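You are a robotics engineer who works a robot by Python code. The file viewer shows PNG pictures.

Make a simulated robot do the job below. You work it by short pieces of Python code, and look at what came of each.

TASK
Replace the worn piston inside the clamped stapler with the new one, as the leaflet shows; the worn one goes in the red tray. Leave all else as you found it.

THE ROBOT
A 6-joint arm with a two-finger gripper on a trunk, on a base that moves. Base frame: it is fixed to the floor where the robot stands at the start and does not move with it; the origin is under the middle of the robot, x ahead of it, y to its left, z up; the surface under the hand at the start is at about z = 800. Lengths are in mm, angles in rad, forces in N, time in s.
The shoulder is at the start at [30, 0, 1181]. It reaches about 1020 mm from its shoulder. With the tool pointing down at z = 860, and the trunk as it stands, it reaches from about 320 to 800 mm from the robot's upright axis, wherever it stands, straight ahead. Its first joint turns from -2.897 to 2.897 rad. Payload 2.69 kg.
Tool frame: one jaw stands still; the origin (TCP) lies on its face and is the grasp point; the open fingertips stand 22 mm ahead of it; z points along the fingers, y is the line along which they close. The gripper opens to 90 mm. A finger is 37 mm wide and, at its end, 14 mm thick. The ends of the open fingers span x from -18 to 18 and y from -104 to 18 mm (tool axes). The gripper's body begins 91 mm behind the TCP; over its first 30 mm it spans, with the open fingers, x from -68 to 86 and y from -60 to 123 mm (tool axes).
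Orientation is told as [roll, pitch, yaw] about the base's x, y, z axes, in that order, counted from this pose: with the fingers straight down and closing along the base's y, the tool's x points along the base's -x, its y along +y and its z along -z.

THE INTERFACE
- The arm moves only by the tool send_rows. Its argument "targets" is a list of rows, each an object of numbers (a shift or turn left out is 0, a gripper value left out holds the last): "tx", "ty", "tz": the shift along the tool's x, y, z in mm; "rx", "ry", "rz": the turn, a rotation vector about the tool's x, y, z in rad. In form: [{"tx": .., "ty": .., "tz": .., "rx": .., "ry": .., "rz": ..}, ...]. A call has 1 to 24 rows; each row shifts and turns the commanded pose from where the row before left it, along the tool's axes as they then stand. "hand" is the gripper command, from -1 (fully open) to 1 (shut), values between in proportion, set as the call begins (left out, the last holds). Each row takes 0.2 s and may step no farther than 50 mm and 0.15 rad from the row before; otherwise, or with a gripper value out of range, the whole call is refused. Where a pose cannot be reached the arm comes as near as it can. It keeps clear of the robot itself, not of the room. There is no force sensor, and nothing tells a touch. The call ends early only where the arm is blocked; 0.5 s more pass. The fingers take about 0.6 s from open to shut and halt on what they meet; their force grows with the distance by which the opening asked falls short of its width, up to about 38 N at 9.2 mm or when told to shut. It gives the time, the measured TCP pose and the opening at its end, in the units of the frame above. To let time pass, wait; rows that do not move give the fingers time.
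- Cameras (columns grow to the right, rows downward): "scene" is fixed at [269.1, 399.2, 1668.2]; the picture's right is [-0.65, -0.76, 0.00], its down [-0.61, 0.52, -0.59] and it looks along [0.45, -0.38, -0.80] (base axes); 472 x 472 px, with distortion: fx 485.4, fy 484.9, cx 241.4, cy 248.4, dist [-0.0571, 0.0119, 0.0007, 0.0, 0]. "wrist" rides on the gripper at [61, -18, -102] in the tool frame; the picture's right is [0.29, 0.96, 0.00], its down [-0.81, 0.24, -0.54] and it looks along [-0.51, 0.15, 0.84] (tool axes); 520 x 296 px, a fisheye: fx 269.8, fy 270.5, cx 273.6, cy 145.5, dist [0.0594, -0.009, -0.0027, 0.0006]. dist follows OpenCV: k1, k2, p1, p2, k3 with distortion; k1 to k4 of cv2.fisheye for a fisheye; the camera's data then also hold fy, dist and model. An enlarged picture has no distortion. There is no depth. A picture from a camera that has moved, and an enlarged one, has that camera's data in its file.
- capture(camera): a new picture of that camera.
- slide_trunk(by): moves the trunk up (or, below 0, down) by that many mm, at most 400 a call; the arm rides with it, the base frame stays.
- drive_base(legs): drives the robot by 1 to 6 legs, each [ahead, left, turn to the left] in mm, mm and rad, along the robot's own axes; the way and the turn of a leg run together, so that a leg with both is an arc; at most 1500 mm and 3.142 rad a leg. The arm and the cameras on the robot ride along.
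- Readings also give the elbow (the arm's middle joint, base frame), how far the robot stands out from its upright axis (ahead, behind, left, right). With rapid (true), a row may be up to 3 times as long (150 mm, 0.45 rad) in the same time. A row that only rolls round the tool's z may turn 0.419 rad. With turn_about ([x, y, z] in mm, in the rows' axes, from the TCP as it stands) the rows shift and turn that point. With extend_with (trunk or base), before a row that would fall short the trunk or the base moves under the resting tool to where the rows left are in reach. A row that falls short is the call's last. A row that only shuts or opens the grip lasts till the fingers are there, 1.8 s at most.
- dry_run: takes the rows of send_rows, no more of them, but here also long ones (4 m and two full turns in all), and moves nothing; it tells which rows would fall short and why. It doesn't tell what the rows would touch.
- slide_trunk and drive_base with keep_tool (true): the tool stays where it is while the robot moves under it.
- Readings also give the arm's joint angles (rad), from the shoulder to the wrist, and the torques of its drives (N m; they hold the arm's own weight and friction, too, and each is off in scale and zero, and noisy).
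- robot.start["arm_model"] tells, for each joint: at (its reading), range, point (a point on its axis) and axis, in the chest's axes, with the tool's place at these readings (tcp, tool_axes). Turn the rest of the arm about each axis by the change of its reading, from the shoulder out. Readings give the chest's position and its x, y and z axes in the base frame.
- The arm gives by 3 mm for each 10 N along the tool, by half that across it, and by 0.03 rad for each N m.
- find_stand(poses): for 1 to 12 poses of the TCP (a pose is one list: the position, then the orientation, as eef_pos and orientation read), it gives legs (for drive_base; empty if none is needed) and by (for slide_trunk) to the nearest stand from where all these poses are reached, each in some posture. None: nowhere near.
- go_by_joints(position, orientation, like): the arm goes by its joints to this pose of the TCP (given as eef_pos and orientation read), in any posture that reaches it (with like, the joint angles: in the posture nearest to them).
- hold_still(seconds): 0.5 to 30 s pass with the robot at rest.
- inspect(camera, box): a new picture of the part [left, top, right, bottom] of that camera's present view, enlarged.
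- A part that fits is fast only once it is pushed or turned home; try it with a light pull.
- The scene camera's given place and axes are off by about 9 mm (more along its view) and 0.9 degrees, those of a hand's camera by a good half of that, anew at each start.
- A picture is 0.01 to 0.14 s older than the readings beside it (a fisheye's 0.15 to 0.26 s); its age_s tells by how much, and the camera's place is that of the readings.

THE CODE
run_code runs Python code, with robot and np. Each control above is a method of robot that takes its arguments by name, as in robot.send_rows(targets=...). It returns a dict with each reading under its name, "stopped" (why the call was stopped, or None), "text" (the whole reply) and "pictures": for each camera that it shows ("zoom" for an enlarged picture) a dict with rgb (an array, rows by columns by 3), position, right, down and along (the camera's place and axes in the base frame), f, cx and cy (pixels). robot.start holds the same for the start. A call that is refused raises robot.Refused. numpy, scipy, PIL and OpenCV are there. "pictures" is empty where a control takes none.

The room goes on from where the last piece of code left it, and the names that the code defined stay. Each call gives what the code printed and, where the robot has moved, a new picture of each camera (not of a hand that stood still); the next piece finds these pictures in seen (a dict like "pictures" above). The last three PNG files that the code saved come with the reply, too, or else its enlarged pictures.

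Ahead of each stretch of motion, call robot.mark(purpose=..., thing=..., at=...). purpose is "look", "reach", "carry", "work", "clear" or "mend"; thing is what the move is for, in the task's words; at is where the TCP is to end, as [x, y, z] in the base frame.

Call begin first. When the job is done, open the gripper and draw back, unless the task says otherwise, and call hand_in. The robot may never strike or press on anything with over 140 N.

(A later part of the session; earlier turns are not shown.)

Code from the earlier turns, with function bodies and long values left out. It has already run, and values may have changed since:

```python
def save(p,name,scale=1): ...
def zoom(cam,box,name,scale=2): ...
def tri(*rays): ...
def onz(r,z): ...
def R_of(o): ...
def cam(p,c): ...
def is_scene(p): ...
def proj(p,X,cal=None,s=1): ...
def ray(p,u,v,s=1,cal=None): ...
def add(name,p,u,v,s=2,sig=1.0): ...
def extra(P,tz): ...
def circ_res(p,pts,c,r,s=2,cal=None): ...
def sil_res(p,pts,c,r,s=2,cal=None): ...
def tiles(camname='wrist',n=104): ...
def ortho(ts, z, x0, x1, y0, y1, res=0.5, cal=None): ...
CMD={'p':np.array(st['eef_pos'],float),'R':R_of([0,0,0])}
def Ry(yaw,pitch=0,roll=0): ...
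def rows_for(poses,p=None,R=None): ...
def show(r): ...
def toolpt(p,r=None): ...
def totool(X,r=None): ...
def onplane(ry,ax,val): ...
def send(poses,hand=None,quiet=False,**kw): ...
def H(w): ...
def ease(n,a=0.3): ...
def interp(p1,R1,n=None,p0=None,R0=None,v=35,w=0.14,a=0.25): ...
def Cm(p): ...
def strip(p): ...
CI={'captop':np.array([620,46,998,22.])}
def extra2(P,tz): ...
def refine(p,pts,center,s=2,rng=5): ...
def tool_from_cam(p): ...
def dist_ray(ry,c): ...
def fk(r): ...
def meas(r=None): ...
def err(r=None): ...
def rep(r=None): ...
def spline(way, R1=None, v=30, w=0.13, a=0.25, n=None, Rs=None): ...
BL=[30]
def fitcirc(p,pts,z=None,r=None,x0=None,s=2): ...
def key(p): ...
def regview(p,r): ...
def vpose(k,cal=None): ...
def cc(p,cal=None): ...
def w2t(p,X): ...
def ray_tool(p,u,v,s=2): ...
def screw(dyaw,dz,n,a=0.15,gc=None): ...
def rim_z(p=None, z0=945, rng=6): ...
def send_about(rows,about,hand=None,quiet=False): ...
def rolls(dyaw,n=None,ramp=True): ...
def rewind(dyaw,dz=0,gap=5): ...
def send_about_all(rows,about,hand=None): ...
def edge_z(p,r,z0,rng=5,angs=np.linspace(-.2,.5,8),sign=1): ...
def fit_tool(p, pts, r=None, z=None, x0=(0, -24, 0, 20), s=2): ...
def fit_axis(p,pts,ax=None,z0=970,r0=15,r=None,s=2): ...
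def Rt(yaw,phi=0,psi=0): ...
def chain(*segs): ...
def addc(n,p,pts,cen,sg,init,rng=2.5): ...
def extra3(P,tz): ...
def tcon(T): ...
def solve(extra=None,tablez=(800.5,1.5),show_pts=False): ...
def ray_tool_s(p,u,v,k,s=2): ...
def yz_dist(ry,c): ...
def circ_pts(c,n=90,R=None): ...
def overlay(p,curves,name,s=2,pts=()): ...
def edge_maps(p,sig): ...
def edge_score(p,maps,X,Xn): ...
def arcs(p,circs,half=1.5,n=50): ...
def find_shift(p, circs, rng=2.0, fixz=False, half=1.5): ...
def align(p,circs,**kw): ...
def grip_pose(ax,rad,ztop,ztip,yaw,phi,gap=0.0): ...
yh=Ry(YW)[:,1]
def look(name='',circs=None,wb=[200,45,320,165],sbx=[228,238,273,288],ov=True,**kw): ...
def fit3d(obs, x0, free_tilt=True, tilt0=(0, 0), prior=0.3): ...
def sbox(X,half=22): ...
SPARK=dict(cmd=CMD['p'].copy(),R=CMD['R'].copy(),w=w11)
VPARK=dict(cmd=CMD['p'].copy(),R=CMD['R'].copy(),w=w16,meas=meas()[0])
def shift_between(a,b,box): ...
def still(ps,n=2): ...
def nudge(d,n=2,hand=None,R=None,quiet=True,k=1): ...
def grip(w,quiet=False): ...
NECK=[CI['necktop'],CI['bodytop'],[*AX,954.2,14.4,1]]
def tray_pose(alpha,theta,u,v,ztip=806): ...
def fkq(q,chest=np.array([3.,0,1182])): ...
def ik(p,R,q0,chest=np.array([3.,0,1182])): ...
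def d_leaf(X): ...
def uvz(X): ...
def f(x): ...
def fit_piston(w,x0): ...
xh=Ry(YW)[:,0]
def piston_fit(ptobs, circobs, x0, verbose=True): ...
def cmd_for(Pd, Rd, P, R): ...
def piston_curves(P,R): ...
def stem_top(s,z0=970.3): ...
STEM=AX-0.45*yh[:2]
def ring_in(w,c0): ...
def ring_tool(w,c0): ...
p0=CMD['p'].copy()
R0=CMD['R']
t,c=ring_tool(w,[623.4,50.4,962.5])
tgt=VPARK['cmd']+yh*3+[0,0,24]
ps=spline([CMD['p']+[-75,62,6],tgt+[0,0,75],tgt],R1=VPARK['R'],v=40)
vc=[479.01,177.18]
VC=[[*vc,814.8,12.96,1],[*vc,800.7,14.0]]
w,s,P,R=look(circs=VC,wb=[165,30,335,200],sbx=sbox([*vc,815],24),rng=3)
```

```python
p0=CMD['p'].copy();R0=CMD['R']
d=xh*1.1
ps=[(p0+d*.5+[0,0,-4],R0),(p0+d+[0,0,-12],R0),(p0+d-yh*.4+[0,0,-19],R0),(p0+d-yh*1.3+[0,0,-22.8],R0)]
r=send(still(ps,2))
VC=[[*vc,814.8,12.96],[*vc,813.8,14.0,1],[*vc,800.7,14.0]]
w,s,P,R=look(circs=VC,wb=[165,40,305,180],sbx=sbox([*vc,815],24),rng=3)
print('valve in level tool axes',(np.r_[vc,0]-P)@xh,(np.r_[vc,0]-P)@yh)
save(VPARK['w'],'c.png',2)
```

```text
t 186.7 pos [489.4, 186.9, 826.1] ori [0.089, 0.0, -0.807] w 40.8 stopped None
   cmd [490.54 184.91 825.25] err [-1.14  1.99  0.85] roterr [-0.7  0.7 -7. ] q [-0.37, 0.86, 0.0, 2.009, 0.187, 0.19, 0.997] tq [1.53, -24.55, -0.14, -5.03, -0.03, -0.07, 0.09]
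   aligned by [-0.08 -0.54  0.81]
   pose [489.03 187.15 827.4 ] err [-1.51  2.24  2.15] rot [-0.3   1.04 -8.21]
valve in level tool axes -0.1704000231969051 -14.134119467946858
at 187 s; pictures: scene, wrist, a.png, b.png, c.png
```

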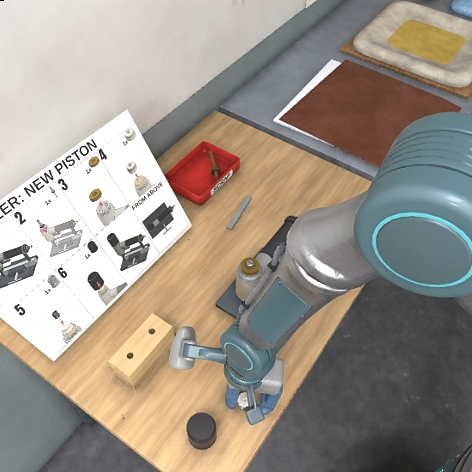

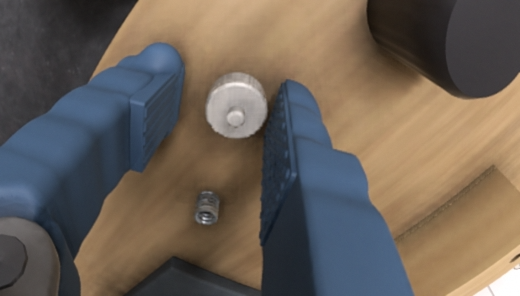

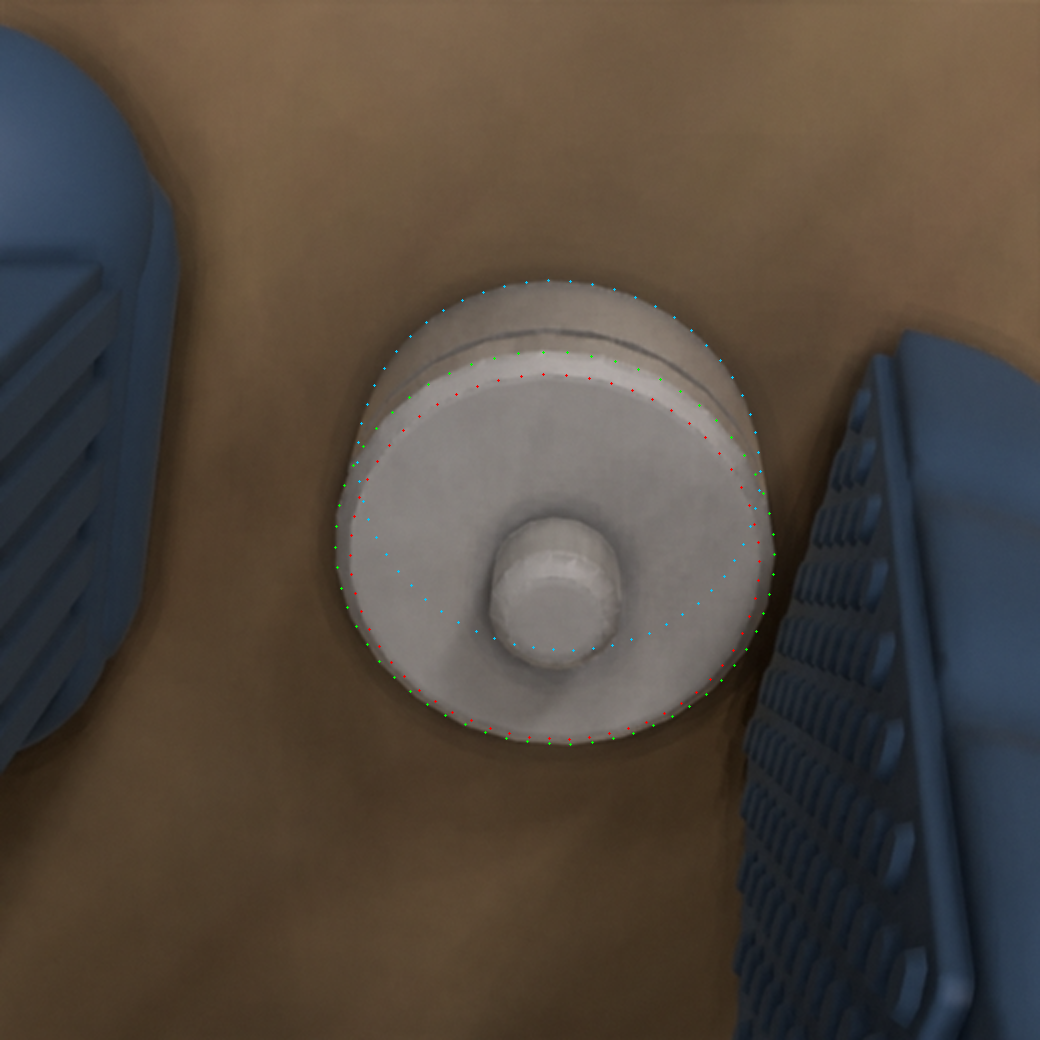

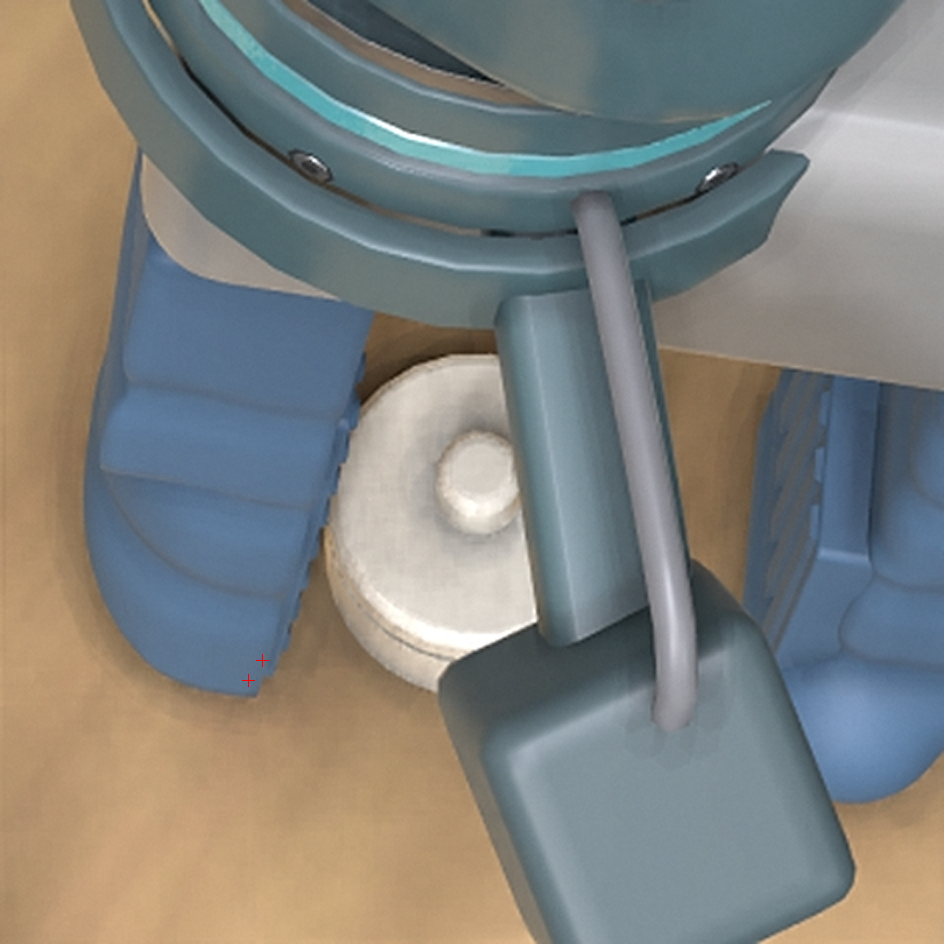

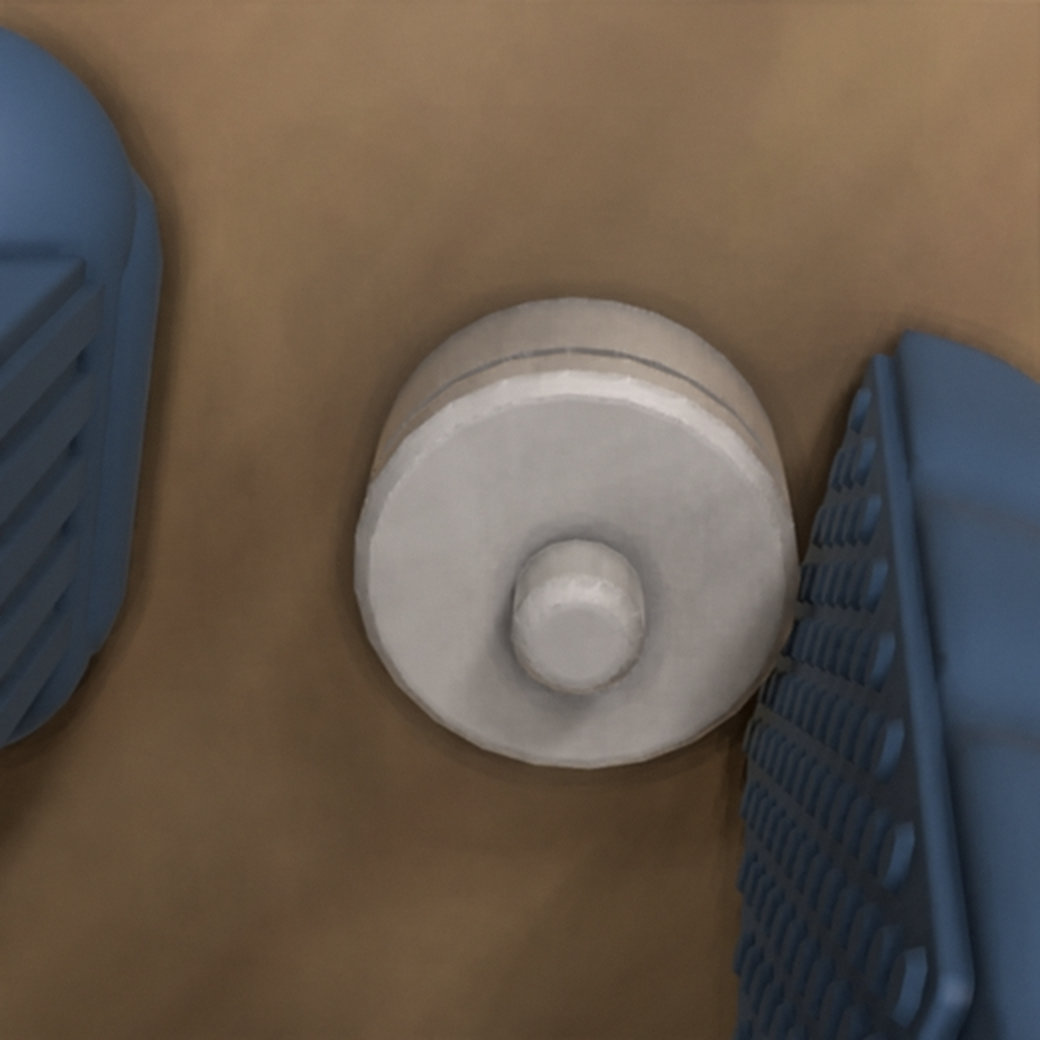

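```python
nudge(-yh*1.2+[0,0,-1.8],1,k=0)
r=grip(24)
def valve_in(w,c0,rng=3):
    c0=np.array(c0,float);x,y,z=c0
    return c0+find_shift(w,[[x,y,z,12.96],[x,y,z-1,14.0,1],[x,y,z-14.1,14.0]],rng=rng)
w=zoom('wrist',[165,40,305,180],'a.png');cc(w);c=valve_in(w,[*vc,814.8]);VT=w2t(w,c);print(c,VT)
overlay(w,[circ_pts([*c,12.96]),circ_pts([c[0],c[1],c[2]-1,14]),circ_pts([c[0],c[1],c[2]-14.1,14])],'a.png');wv0=w
```

```text
t 188.2 pos [488.7, 185.1, 822.9] ori [0.089, 0.0, -0.807] w 26.7 stopped None
   cmd [489.68 184.07 823.45] err [-0.98  1.03 -0.55] roterr [-0.7  0.7 -7. ] q [-0.37, 0.867, 0.0, 2.007, 0.188, 0.187, 0.993] tq [1.51, -24.08, 0.12, -5.17, -0.03, -0.05, 0.08]
[480.75 176.74 814.23] [ -0.75 -12.84   8.64]
at 188 s; pictures: scene, wrist, a.png
```

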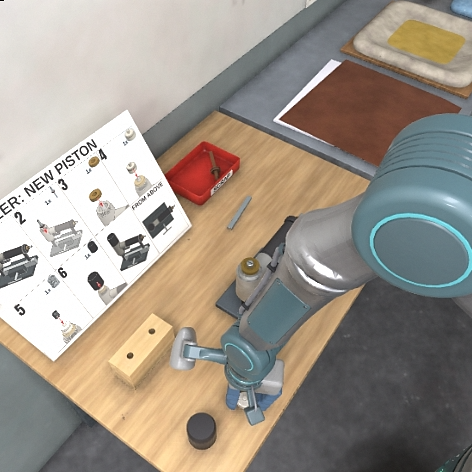

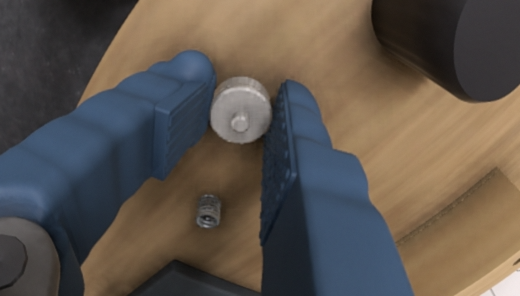

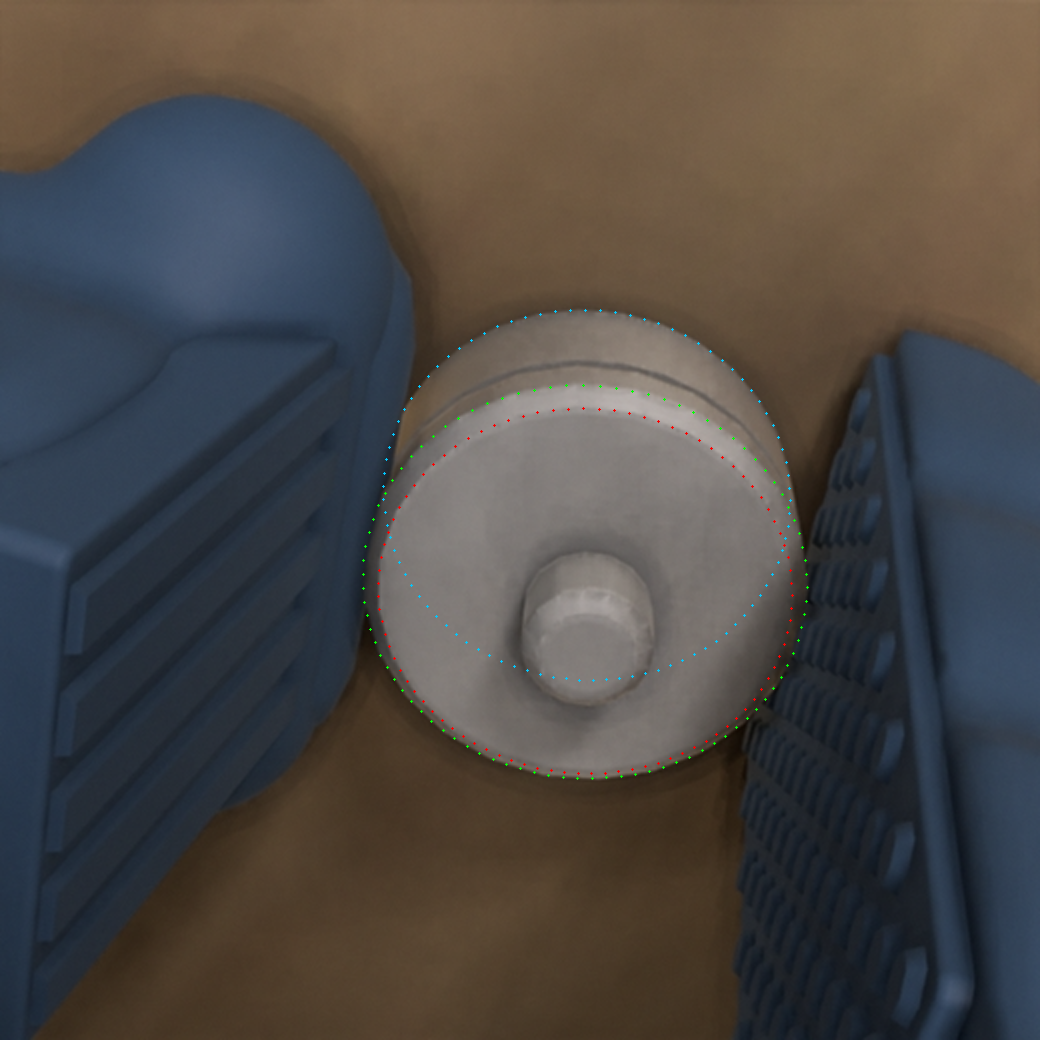

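```python
R0=CMD['R'];e=np.array([-2.0,1.8,0.5])
tcp=np.array([623.3,50.3,988.8])-R0@VT;tgt=tcp-e;print(tcp,tgt)
robot.mark(purpose='carry',thing='white valve',at=[float(x) for x in tcp+[0,0,-12.3]])
BL[0]=45
p0=CMD['p'].copy()
ps=spline([p0+[0,0,90],np.r_[tgt[:2]+[-62,54],1016],np.r_[tgt[:2],1020],tgt],v=38)
print(len(ps),[np.round(p[0]).tolist() for p in ps])
print(robot.dry_run(targets=rows_for(ps))['text'])
r=send(still(ps,2))
w,s,P,R=look(circs=NECK[:2],wb=[165,40,305,180],ov=False)
c=valve_in(w,P+R@VT);print(c,w2t(w,c))
overlay(w,[circ_pts([*c,12.96]),circ_pts([c[0],c[1],c[2]-1,14]),circ_pts([c[0],c[1],c[2]-14.1,14]),circ_pts(CI['necktop']),circ_pts([623.67,49.39,962.6,17])],'a.png')
overlay(s,[circ_pts([*c,12.96],30),circ_pts([c[0],c[1],c[2]-14.1,14],30)],'b.png')
```

```text
[631.39  59.21 998.56] [633.39  57.41 998.06]
12 [[490.0, 184.0, 830.0], [490.0, 184.0, 848.0], [490.0, 184.0, 879.0], [497.0, 177.0, 914.0], [514.0, 163.0, 943.0], [534.0, 145.0, 969.0], [554.0, 127.0, 994.0], [578.0, 106.0, 1012.0], [605.0, 82.0, 1018.0], [628.0, 62.0, 1019.0], [633.0, 57.0, 1004.0], [633.0, 57.0, 998.0]]
every row is in reach
t 191.1 pos [631.3, 58.0, 999.3] ori [0.089, 0.002, -0.807] w 26.7 stopped None
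   cmd [633.39  57.41 998.06] err [-2.09  0.59  1.24] roterr [ 0.7  2.1 -7. ] q [-0.073, 0.686, 0.0, 1.655, 0.087, 0.735, 0.819] tq [1.38, -26.09, -0.09, -9.11, -0.09, -0.11, 0.11]
   aligned by [ 0.04  0.26 -0.03]
   pose [631.36  58.88 999.22] err [-2.03  1.47  1.16] rot [ 0.96  4.71 -8.84]
[623.09  50.13 989.52] [ -0.66 -12.82   8.61]
at 191 s; pictures: scene, wrist, a.png, b.png
```

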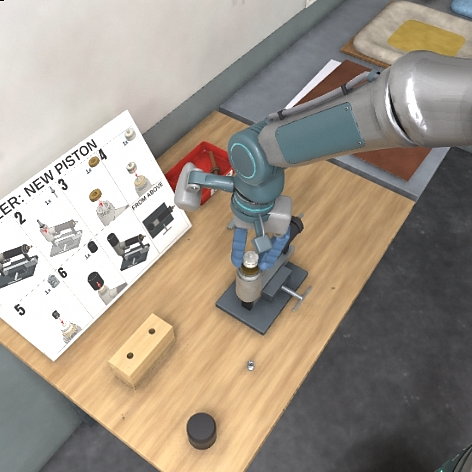

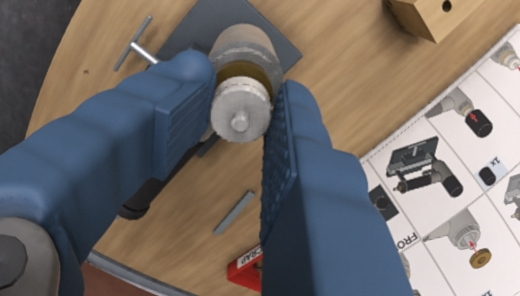

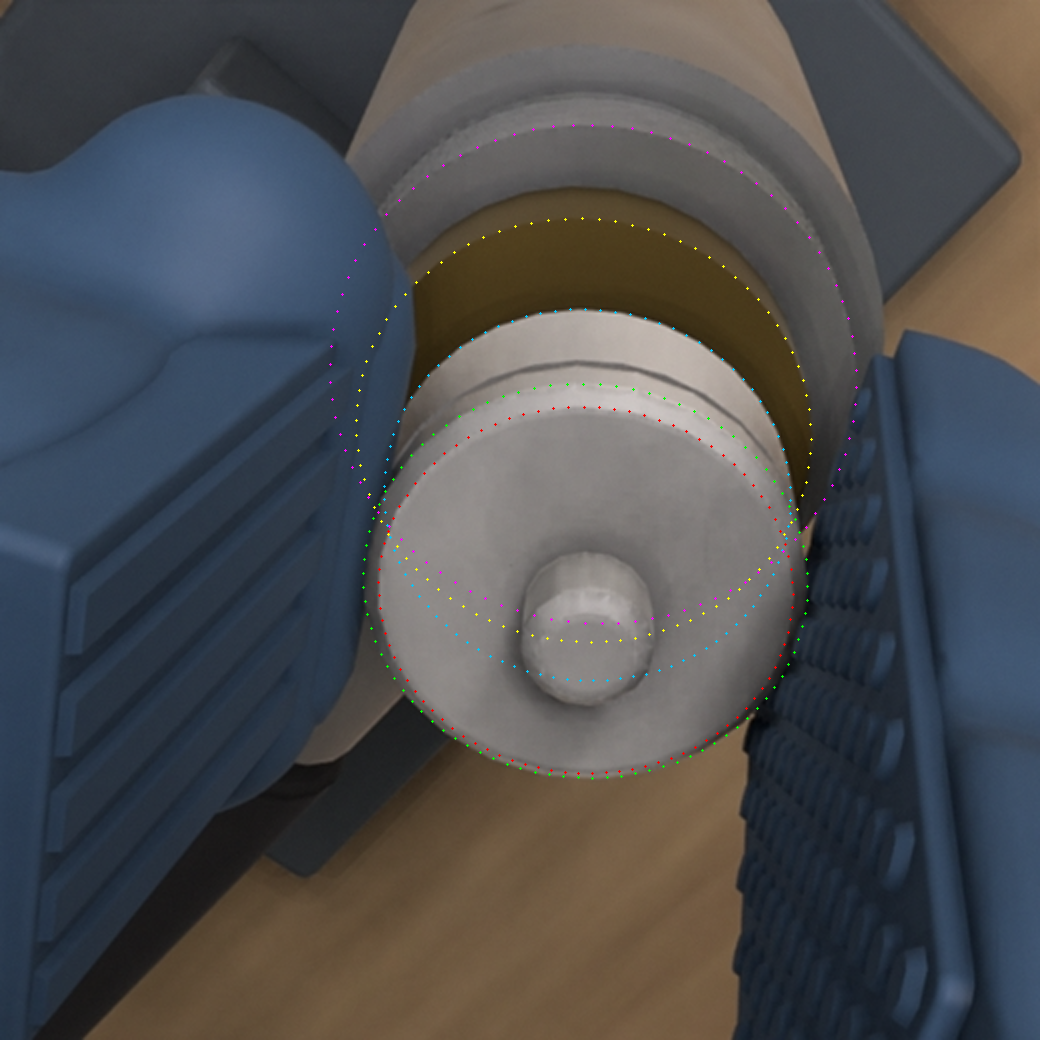

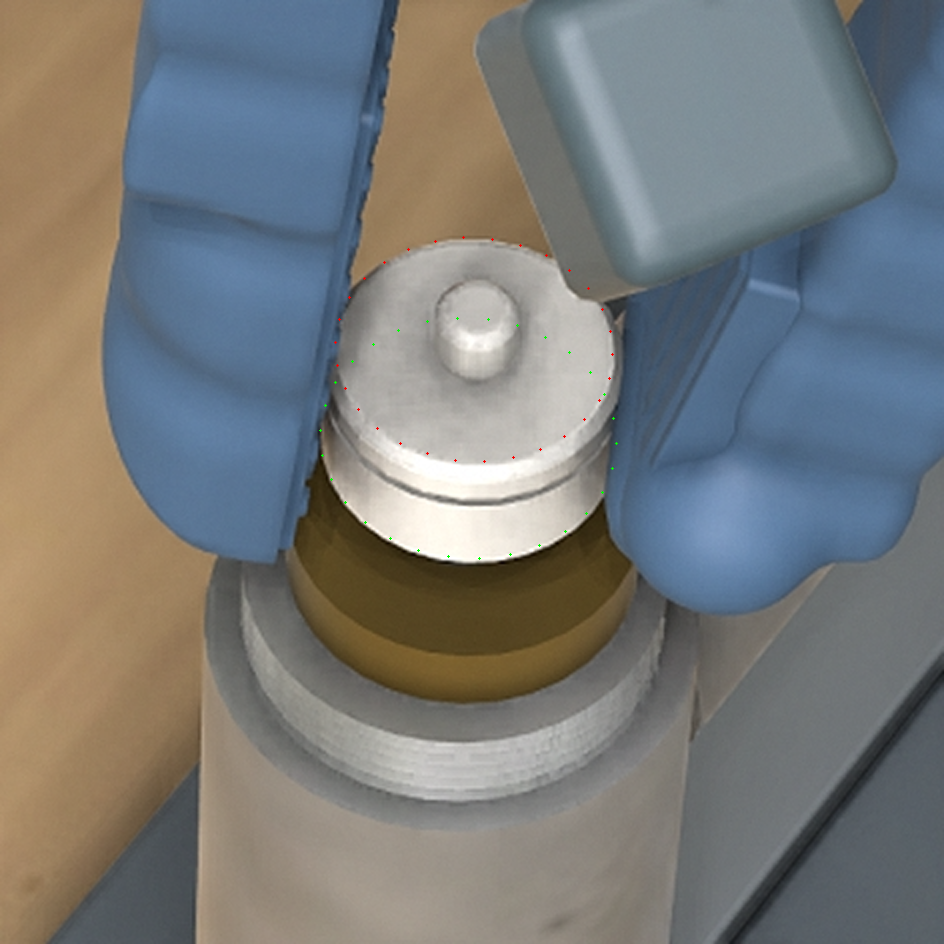

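```python
p0=CMD['p'].copy();R0=CMD['R']
ps=[(p0+[0.3,0.1,-z],R0) for z in (1.5,4,6.5,9,11.3,12.8,13.4)]
r=send(still(ps,2))
w,s,P,R=look(circs=NECK[:2]+[[623.67,49.39,954.2,17]],wb=[165,40,305,180],ov=False)
c=valve_in(w,P+R@VT);print(c,w2t(w,c))
overlay(w,[circ_pts([*c,12.96]),circ_pts([c[0],c[1],c[2]-1,14]),circ_pts([c[0],c[1],c[2]-14.1,14]),circ_pts(CI['necktop']),circ_pts([623.67,49.39,962.6,17])],'a.png')
overlay(s,[circ_pts(CI['valvetop'],30),circ_pts(CI['valvebot'],30)],'b.png')
```

```text
t 193.0 pos [631.8, 58.0, 987.2] ori [0.089, 0.0, -0.807] w 26.7 stopped None
   cmd [633.69  57.51 984.66] err [-1.89  0.49  2.54] roterr [-0.7  0.7 -7. ] q [-0.075, 0.705, 0.0, 1.656, 0.087, 0.71, 0.819] tq [1.28, -23.46, 0.03, -8.49, 0.04, 0.14, 0.06]
   aligned by [ 0.23  0.02 -1.  ]
   pose [631.84  59.09 986.06] err [-1.85  1.59  1.4 ] rot [-1.92  1.27 -9.47]
[623.64  50.32 976.39] [ -0.69 -12.79   8.58]
at 193 s; pictures: scene, wrist, a.png, b.png
```

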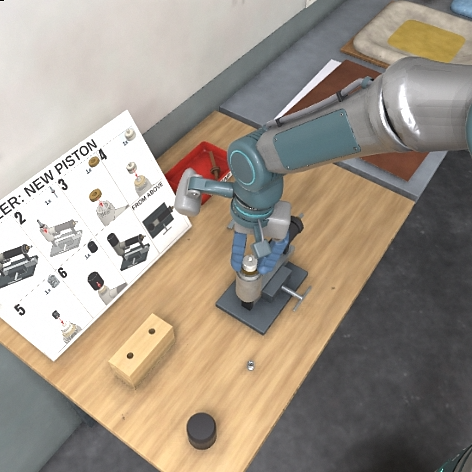

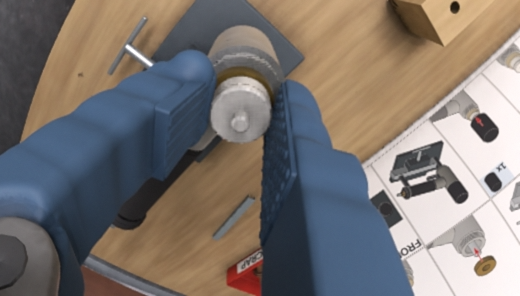

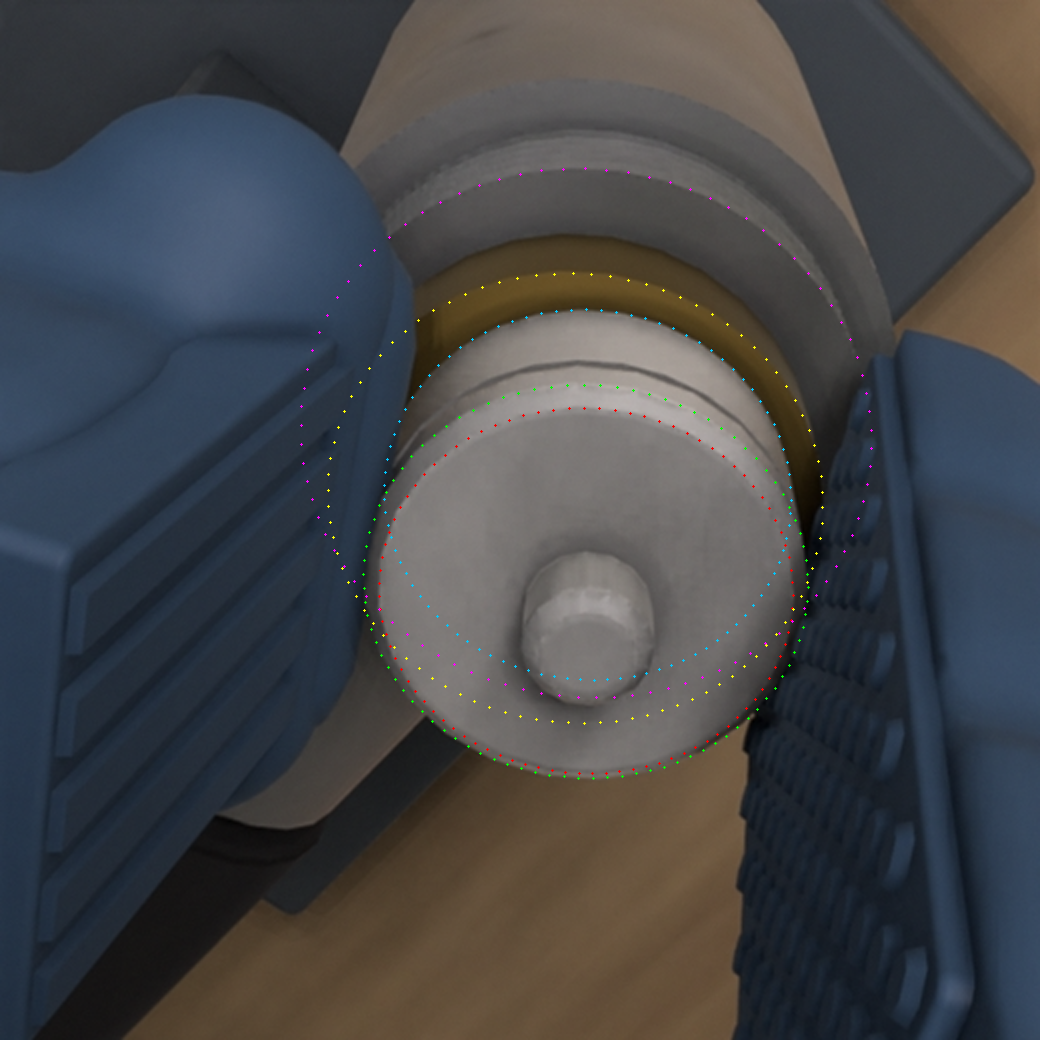

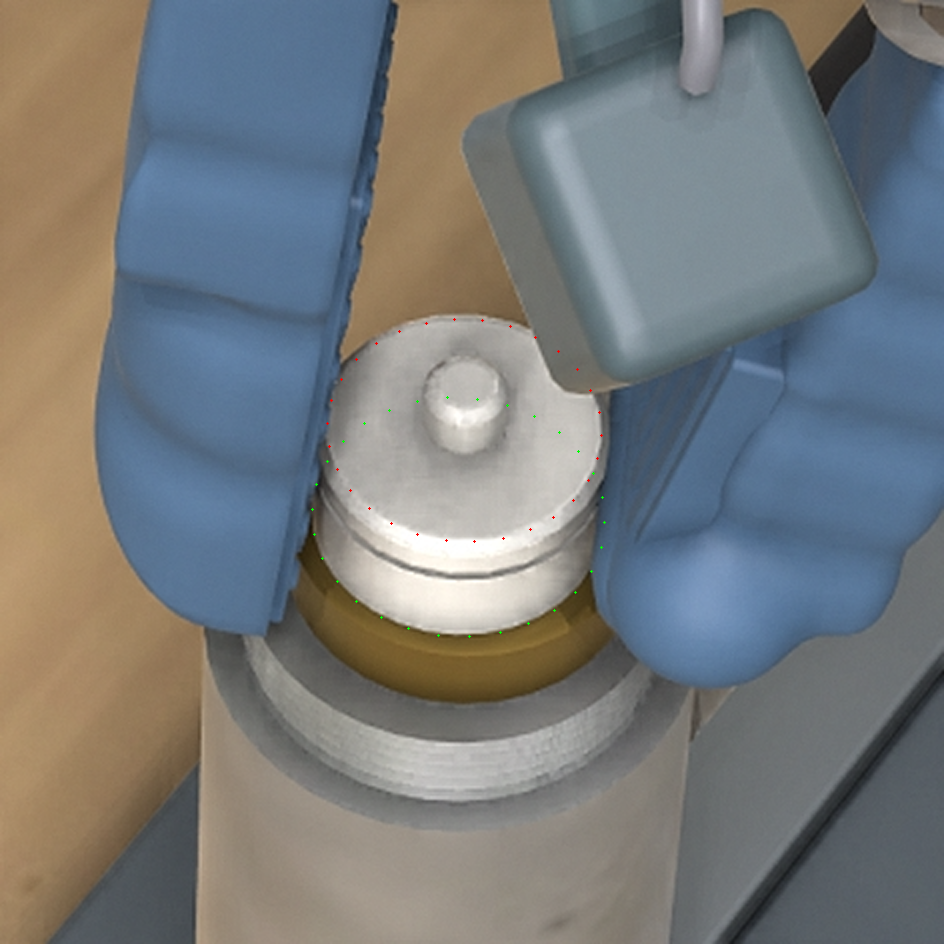

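```python
p0=CMD['p'].copy();R0=CMD['R']
robot.mark(purpose='clear',thing='white valve',at=[float(x) for x in p0+yh*3+[0,0,32]])
ps=[(p0+[0,0,0.7],R0),(p0+[0,0,1.5],R0),(p0+yh*1.5+[0,0,2.5],R0),(p0+yh*3+[0,0,5],R0),(p0+yh*3+[0,0,16],R0),(p0+yh*3+[0,0,32],R0)]
r=send(ps,hand=H(38))
s=zoom('scene',[228,238,273,288],'c.png');overlay(s,[circ_pts(CI['valvetop'],30),circ_pts(CI['valvebot'],30)],'c.png')
tgt=SPARK['cmd']+yh*3+[0,0,22]
robot.mark(purpose='reach',thing='spring',at=[float(x) for x in SPARK['cmd']])
BL[0]=45
ps=spline([np.r_[tgt[:2]+[8,-4],1020],tgt+[0,0,70],tgt],R1=SPARK['R'],v=38)
print(len(ps),[np.round(p[0]).tolist() for p in ps])
print(robot.dry_run(targets=rows_for(ps))['text'])
r=send(still(ps,2),hand=H(25))
sc=[523.79,125.75]
SC=[[*sc,815.7,5.09,1],[*sc,815.7,7.0,1]]
w,s,P,R=look(circs=SC,wb=[200,45,320,165],sbx=sbox([*sc,815],24),rng=3)
print('spring in level tool axes',(np.r_[sc,0]-P)@xh,(np.r_[sc,0]-P)@yh)
```

```text
t 195.1 pos [633.2, 61.6, 1017.5] ori [0.089, 0.0, -0.807] w 37.9 stopped None
   cmd [ 635.84   59.6  1016.66] err [-2.64  2.    0.84] roterr [-0.7  0.7 -7. ] q [-0.08, 0.661, 0.0, 1.639, 0.08, 0.771, 0.833] tq [1.91, -24.7, -0.01, -10.03, -0.03, 0.02, 0.08]
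10 [[630.0, 64.0, 1017.0], [612.0, 76.0, 1017.0], [582.0, 96.0, 1019.0], [552.0, 115.0, 1012.0], [537.0, 125.0, 982.0], [534.0, 127.0, 946.0], [532.0, 128.0, 910.0], [531.0, 128.0, 874.0], [531.0, 128.0, 852.0], [531.0, 128.0, 845.0]]
every row is in reach
t 197.6 pos [529.2, 129.3, 844.9] ori [0.168, -0.003, -0.805] w 24.9 stopped None
   cmd [531.41 128.17 844.73] err [-2.21  1.13  0.17] roterr [-3.5 -0.6 -5. ] q [-0.215, 0.829, 0.0, 2.004, 0.494, 0.18, 0.539] tq [1.93, -24.44, -0.15, -5.45, 0.04, 0.02, 0.02]
   aligned by [-0.35  0.89 -0.61]
   pose [529.14 130.9  844.54] err [-2.27  2.73 -0.19] rot [-3.84 -2.22 -5.89]
spring in level tool axes 0.029842961610751294 -7.422734571061322
at 198 s; pictures: scene, wrist, c.png, a.png, b.png
```

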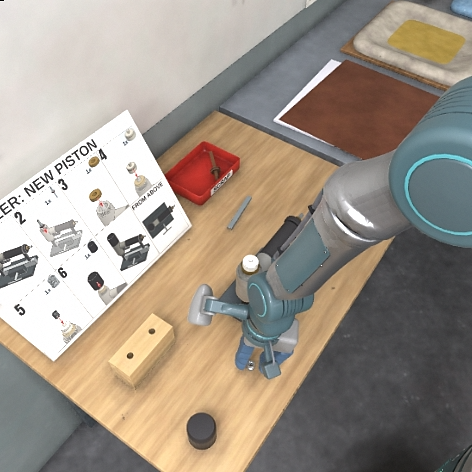

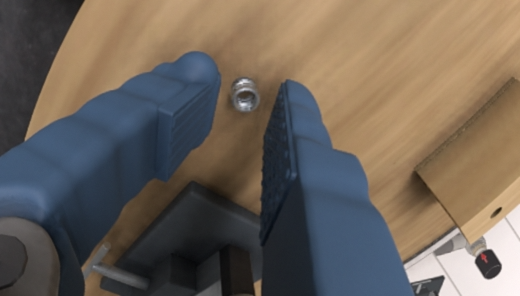

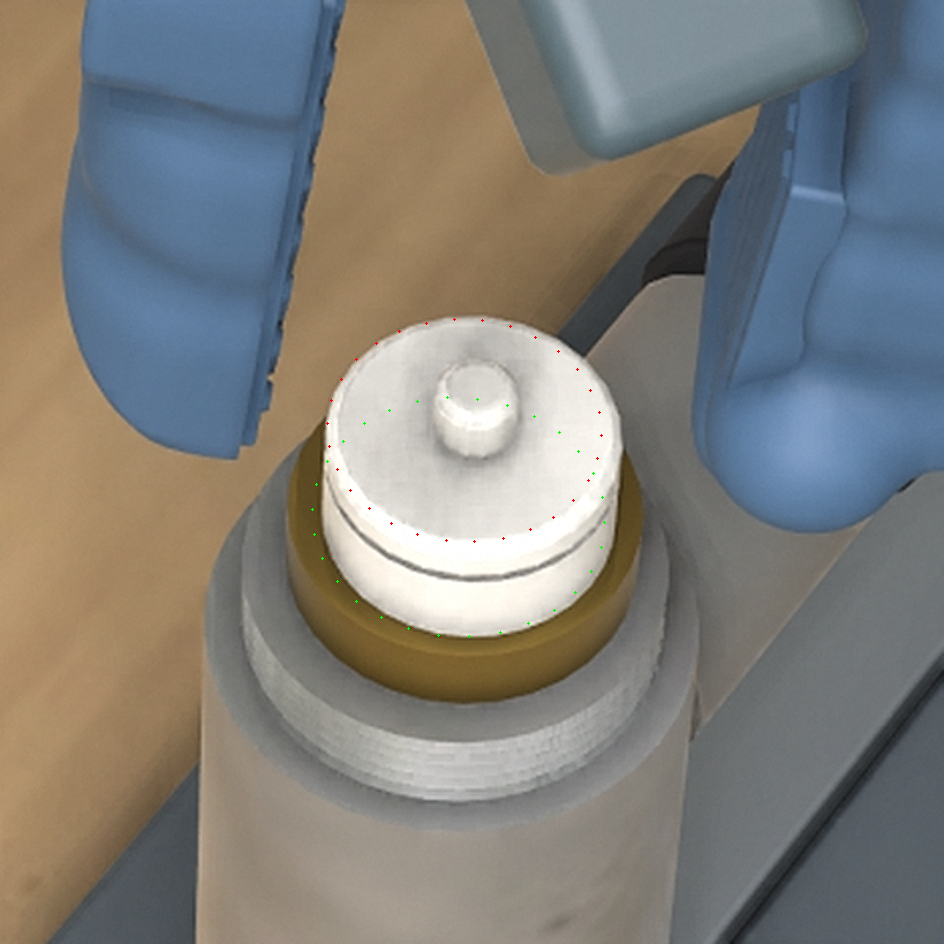

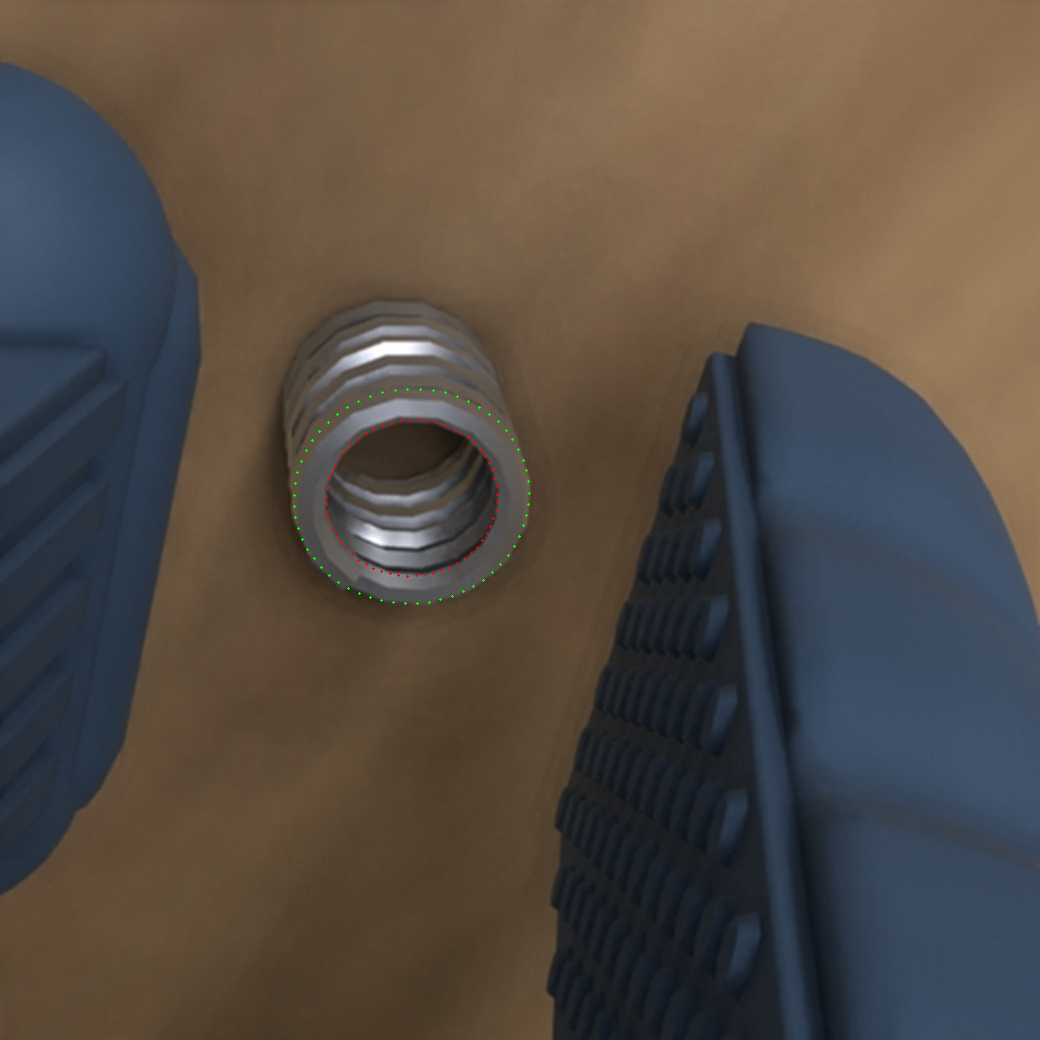

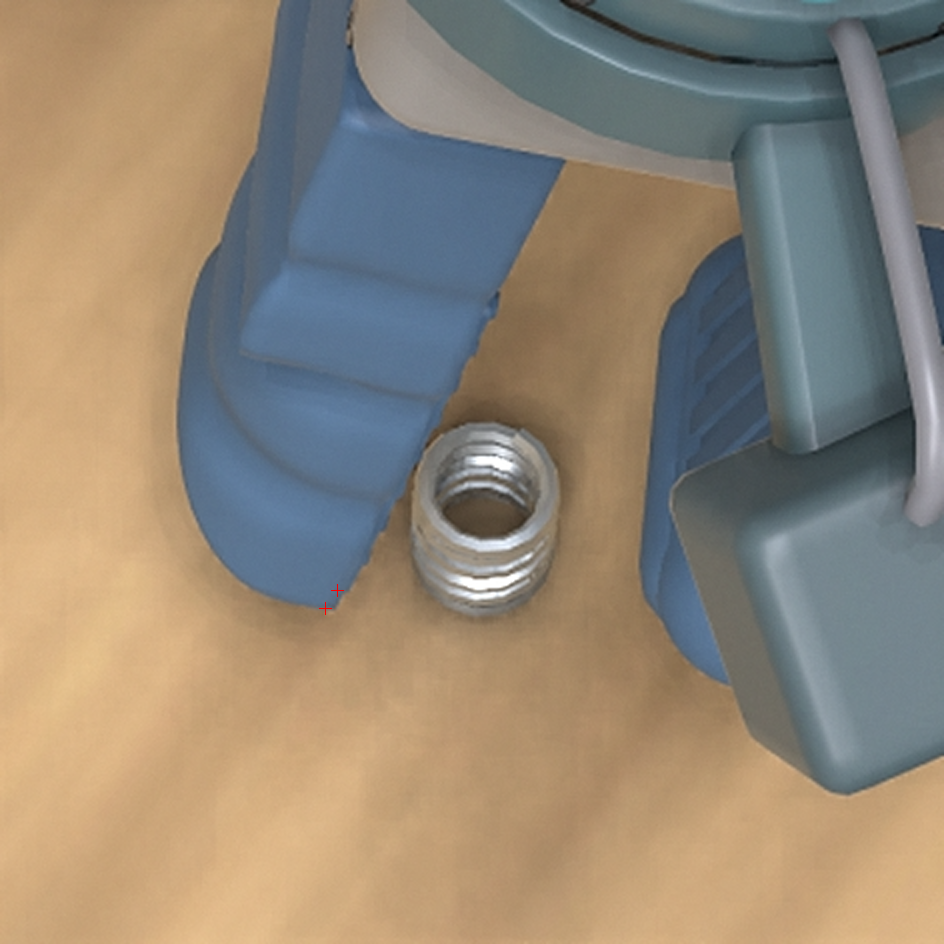

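```python
p0=CMD['p'].copy();R0=CMD['R']
ps=[(p0+[0,0,-4],R0),(p0+[0,0,-11],R0),(p0-yh*.3+[0,0,-17],R0),(p0-yh*.9+[0,0,-20.3],R0)]
r=send(still(ps,2))
w,s,P,R=look(circs=SC,wb=[200,45,320,165],sbx=sbox([*sc,815],24),rng=3)
print('spring in level tool axes',(np.r_[sc,0]-P)@xh,(np.r_[sc,0]-P)@yh)
save(SPARK['w'],'c.png',2)
```

```text
t 198.9 pos [528.4, 129.5, 823.5] ori [0.168, -0.003, -0.805] w 24.9 stopped None
   cmd [530.76 127.55 824.43] err [-2.36  1.95 -0.93] roterr [-3.5 -0.6 -5. ] q [-0.215, 0.876, 0.0, 1.99, 0.593, 0.152, 0.438] tq [1.38, -24.79, 0.05, -5.0, 0.05, -0.08, 0.04]
   aligned by [ 1.11  0.36 -0.08]
   pose [529.93 130.14 824.45] err [-0.83  2.6   0.02] rot [-4.12 -1.9  -5.22]
spring in level tool axes 1.128182394808111 -7.469386301243351
at 199 s; pictures: scene, wrist, a.png, b.png, c.png
```

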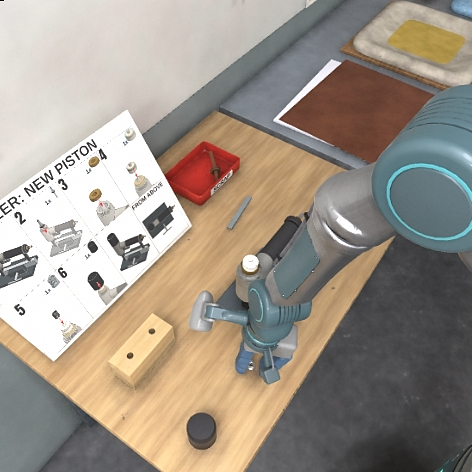

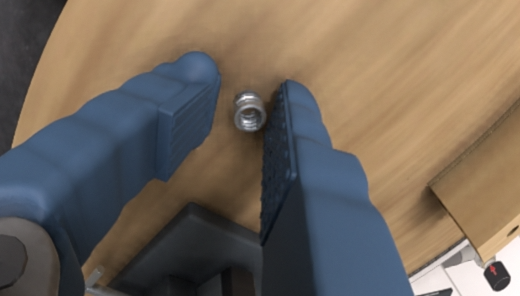

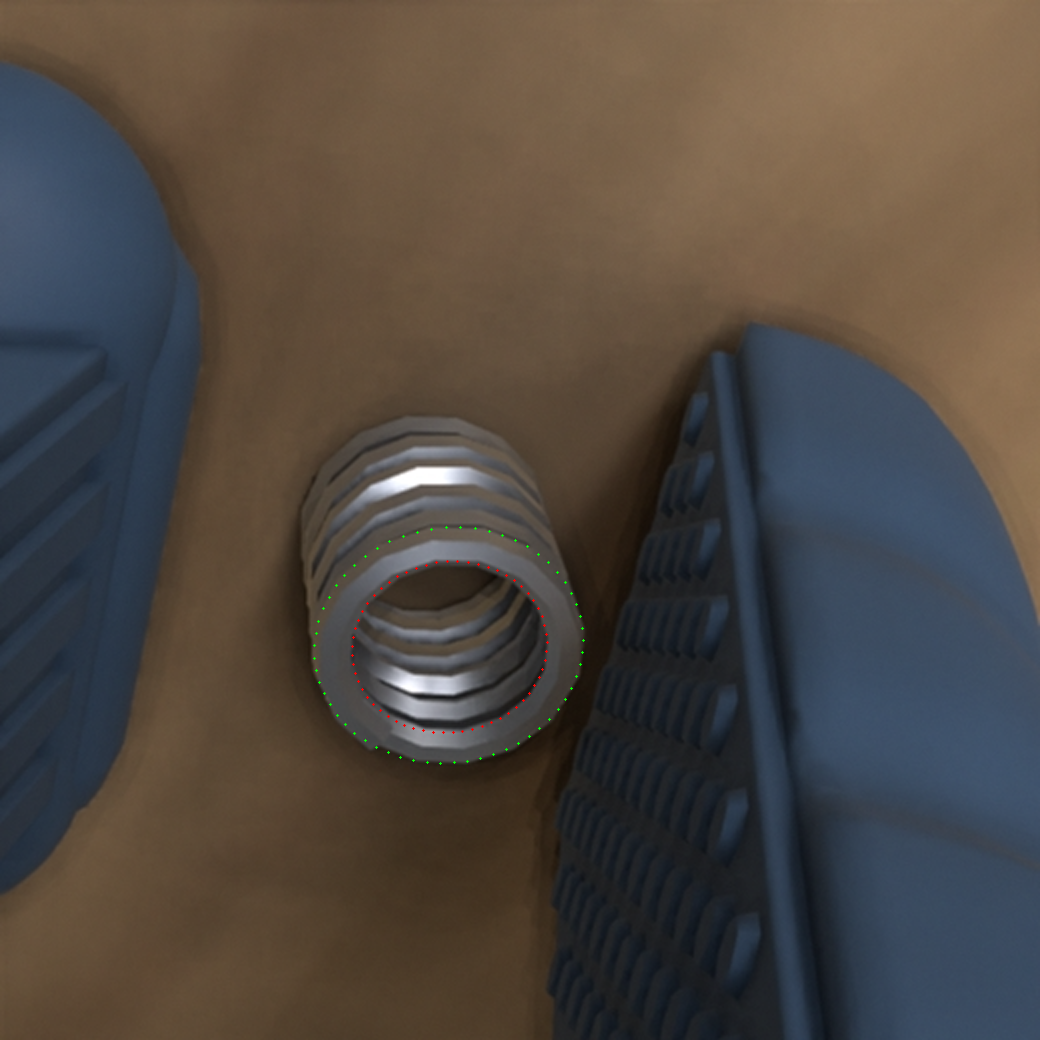

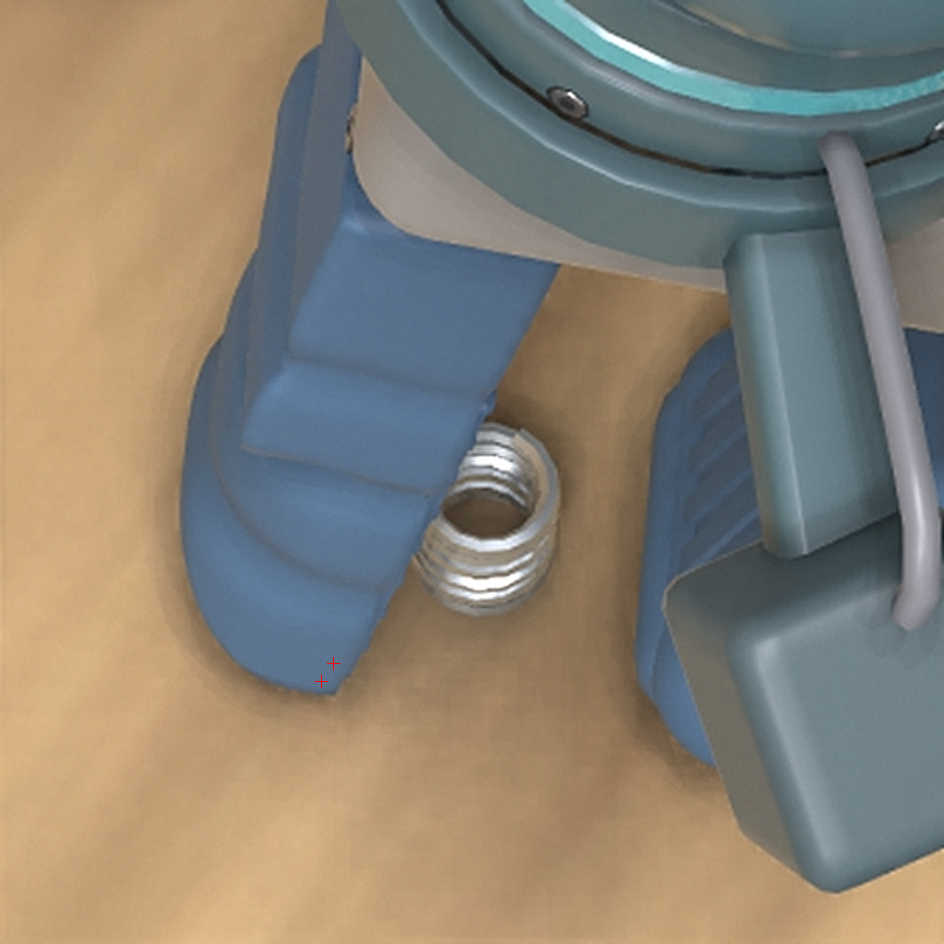

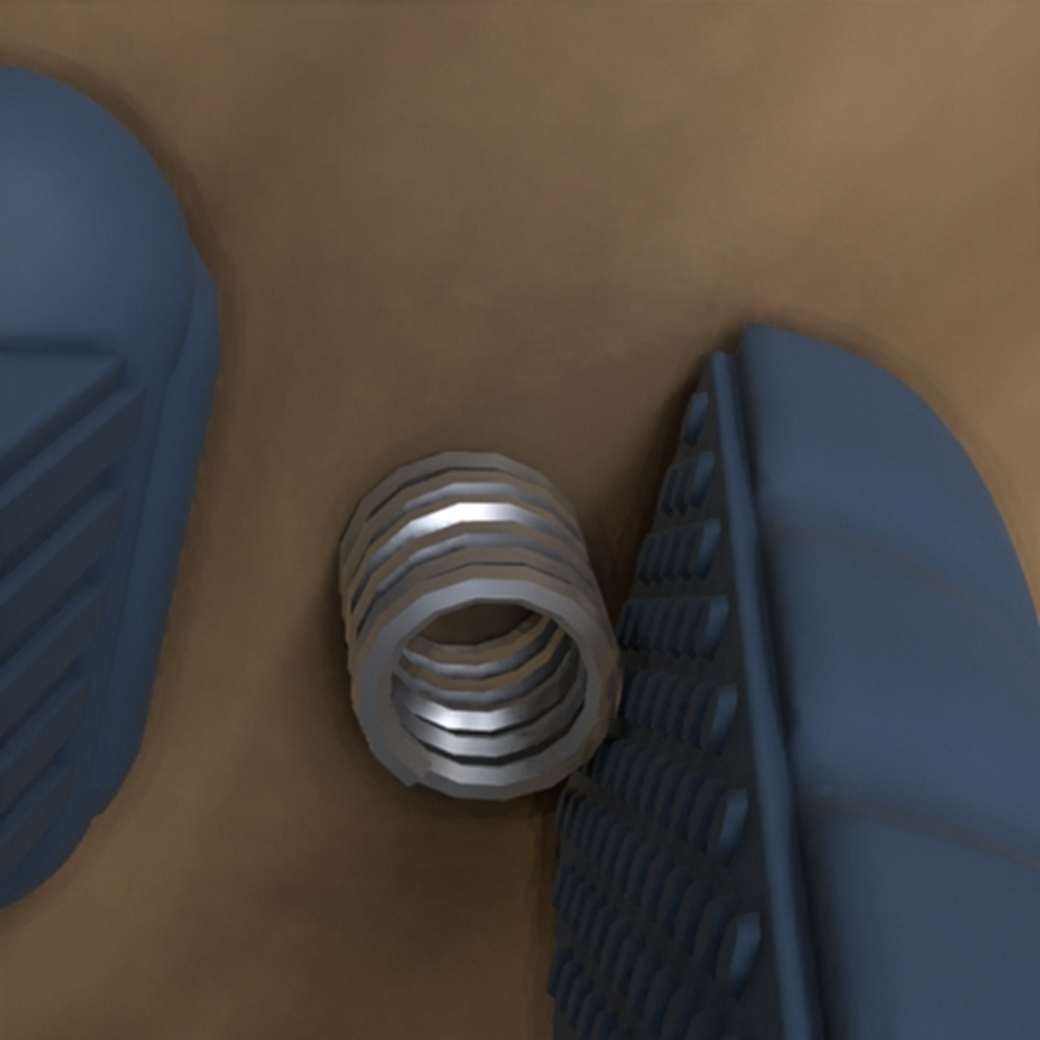

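```python
r=nudge(-yh*1.8+xh*1.1+[0,0,-0.3],2,k=2)
w,s,P,R=look(circs=SC,wb=[200,45,320,165],sbx=sbox([*sc,815],24),rng=3)
gy=(np.r_[sc,0]-P)@yh
print('spring in level tool axes',(np.r_[sc,0]-P)@xh,gy)
if -6.3<gy<-4.4:
    r=grip(10.5)
    w=zoom('wrist',[200,45,320,165],'c.png');cc(w)
```

```text
aligned by [ 0.26  0.03 -1.03]
   pose [526.91 130.52 824.14] err [-1.79  3.44  0.01] rot [-4.32 -1.66 -5.58]
spring in level tool axes -1.2472151784960812 -5.559250441648568
t 200.6 pos [527.4, 130.2, 824.0] ori [0.166, -0.003, -0.805] w 12.7 stopped None
   cmd [528.7  127.08 824.13] err [-1.3   3.12 -0.13] roterr [-4.9  0.8 -5. ] q [-0.216, 0.874, 0.0, 1.993, 0.593, 0.15, 0.44] tq [1.34, -24.31, -0.2, -5.16, 0.06, -0.05, 0.0]
at 201 s; pictures: scene, wrist, a.png, b.png, c.png
```

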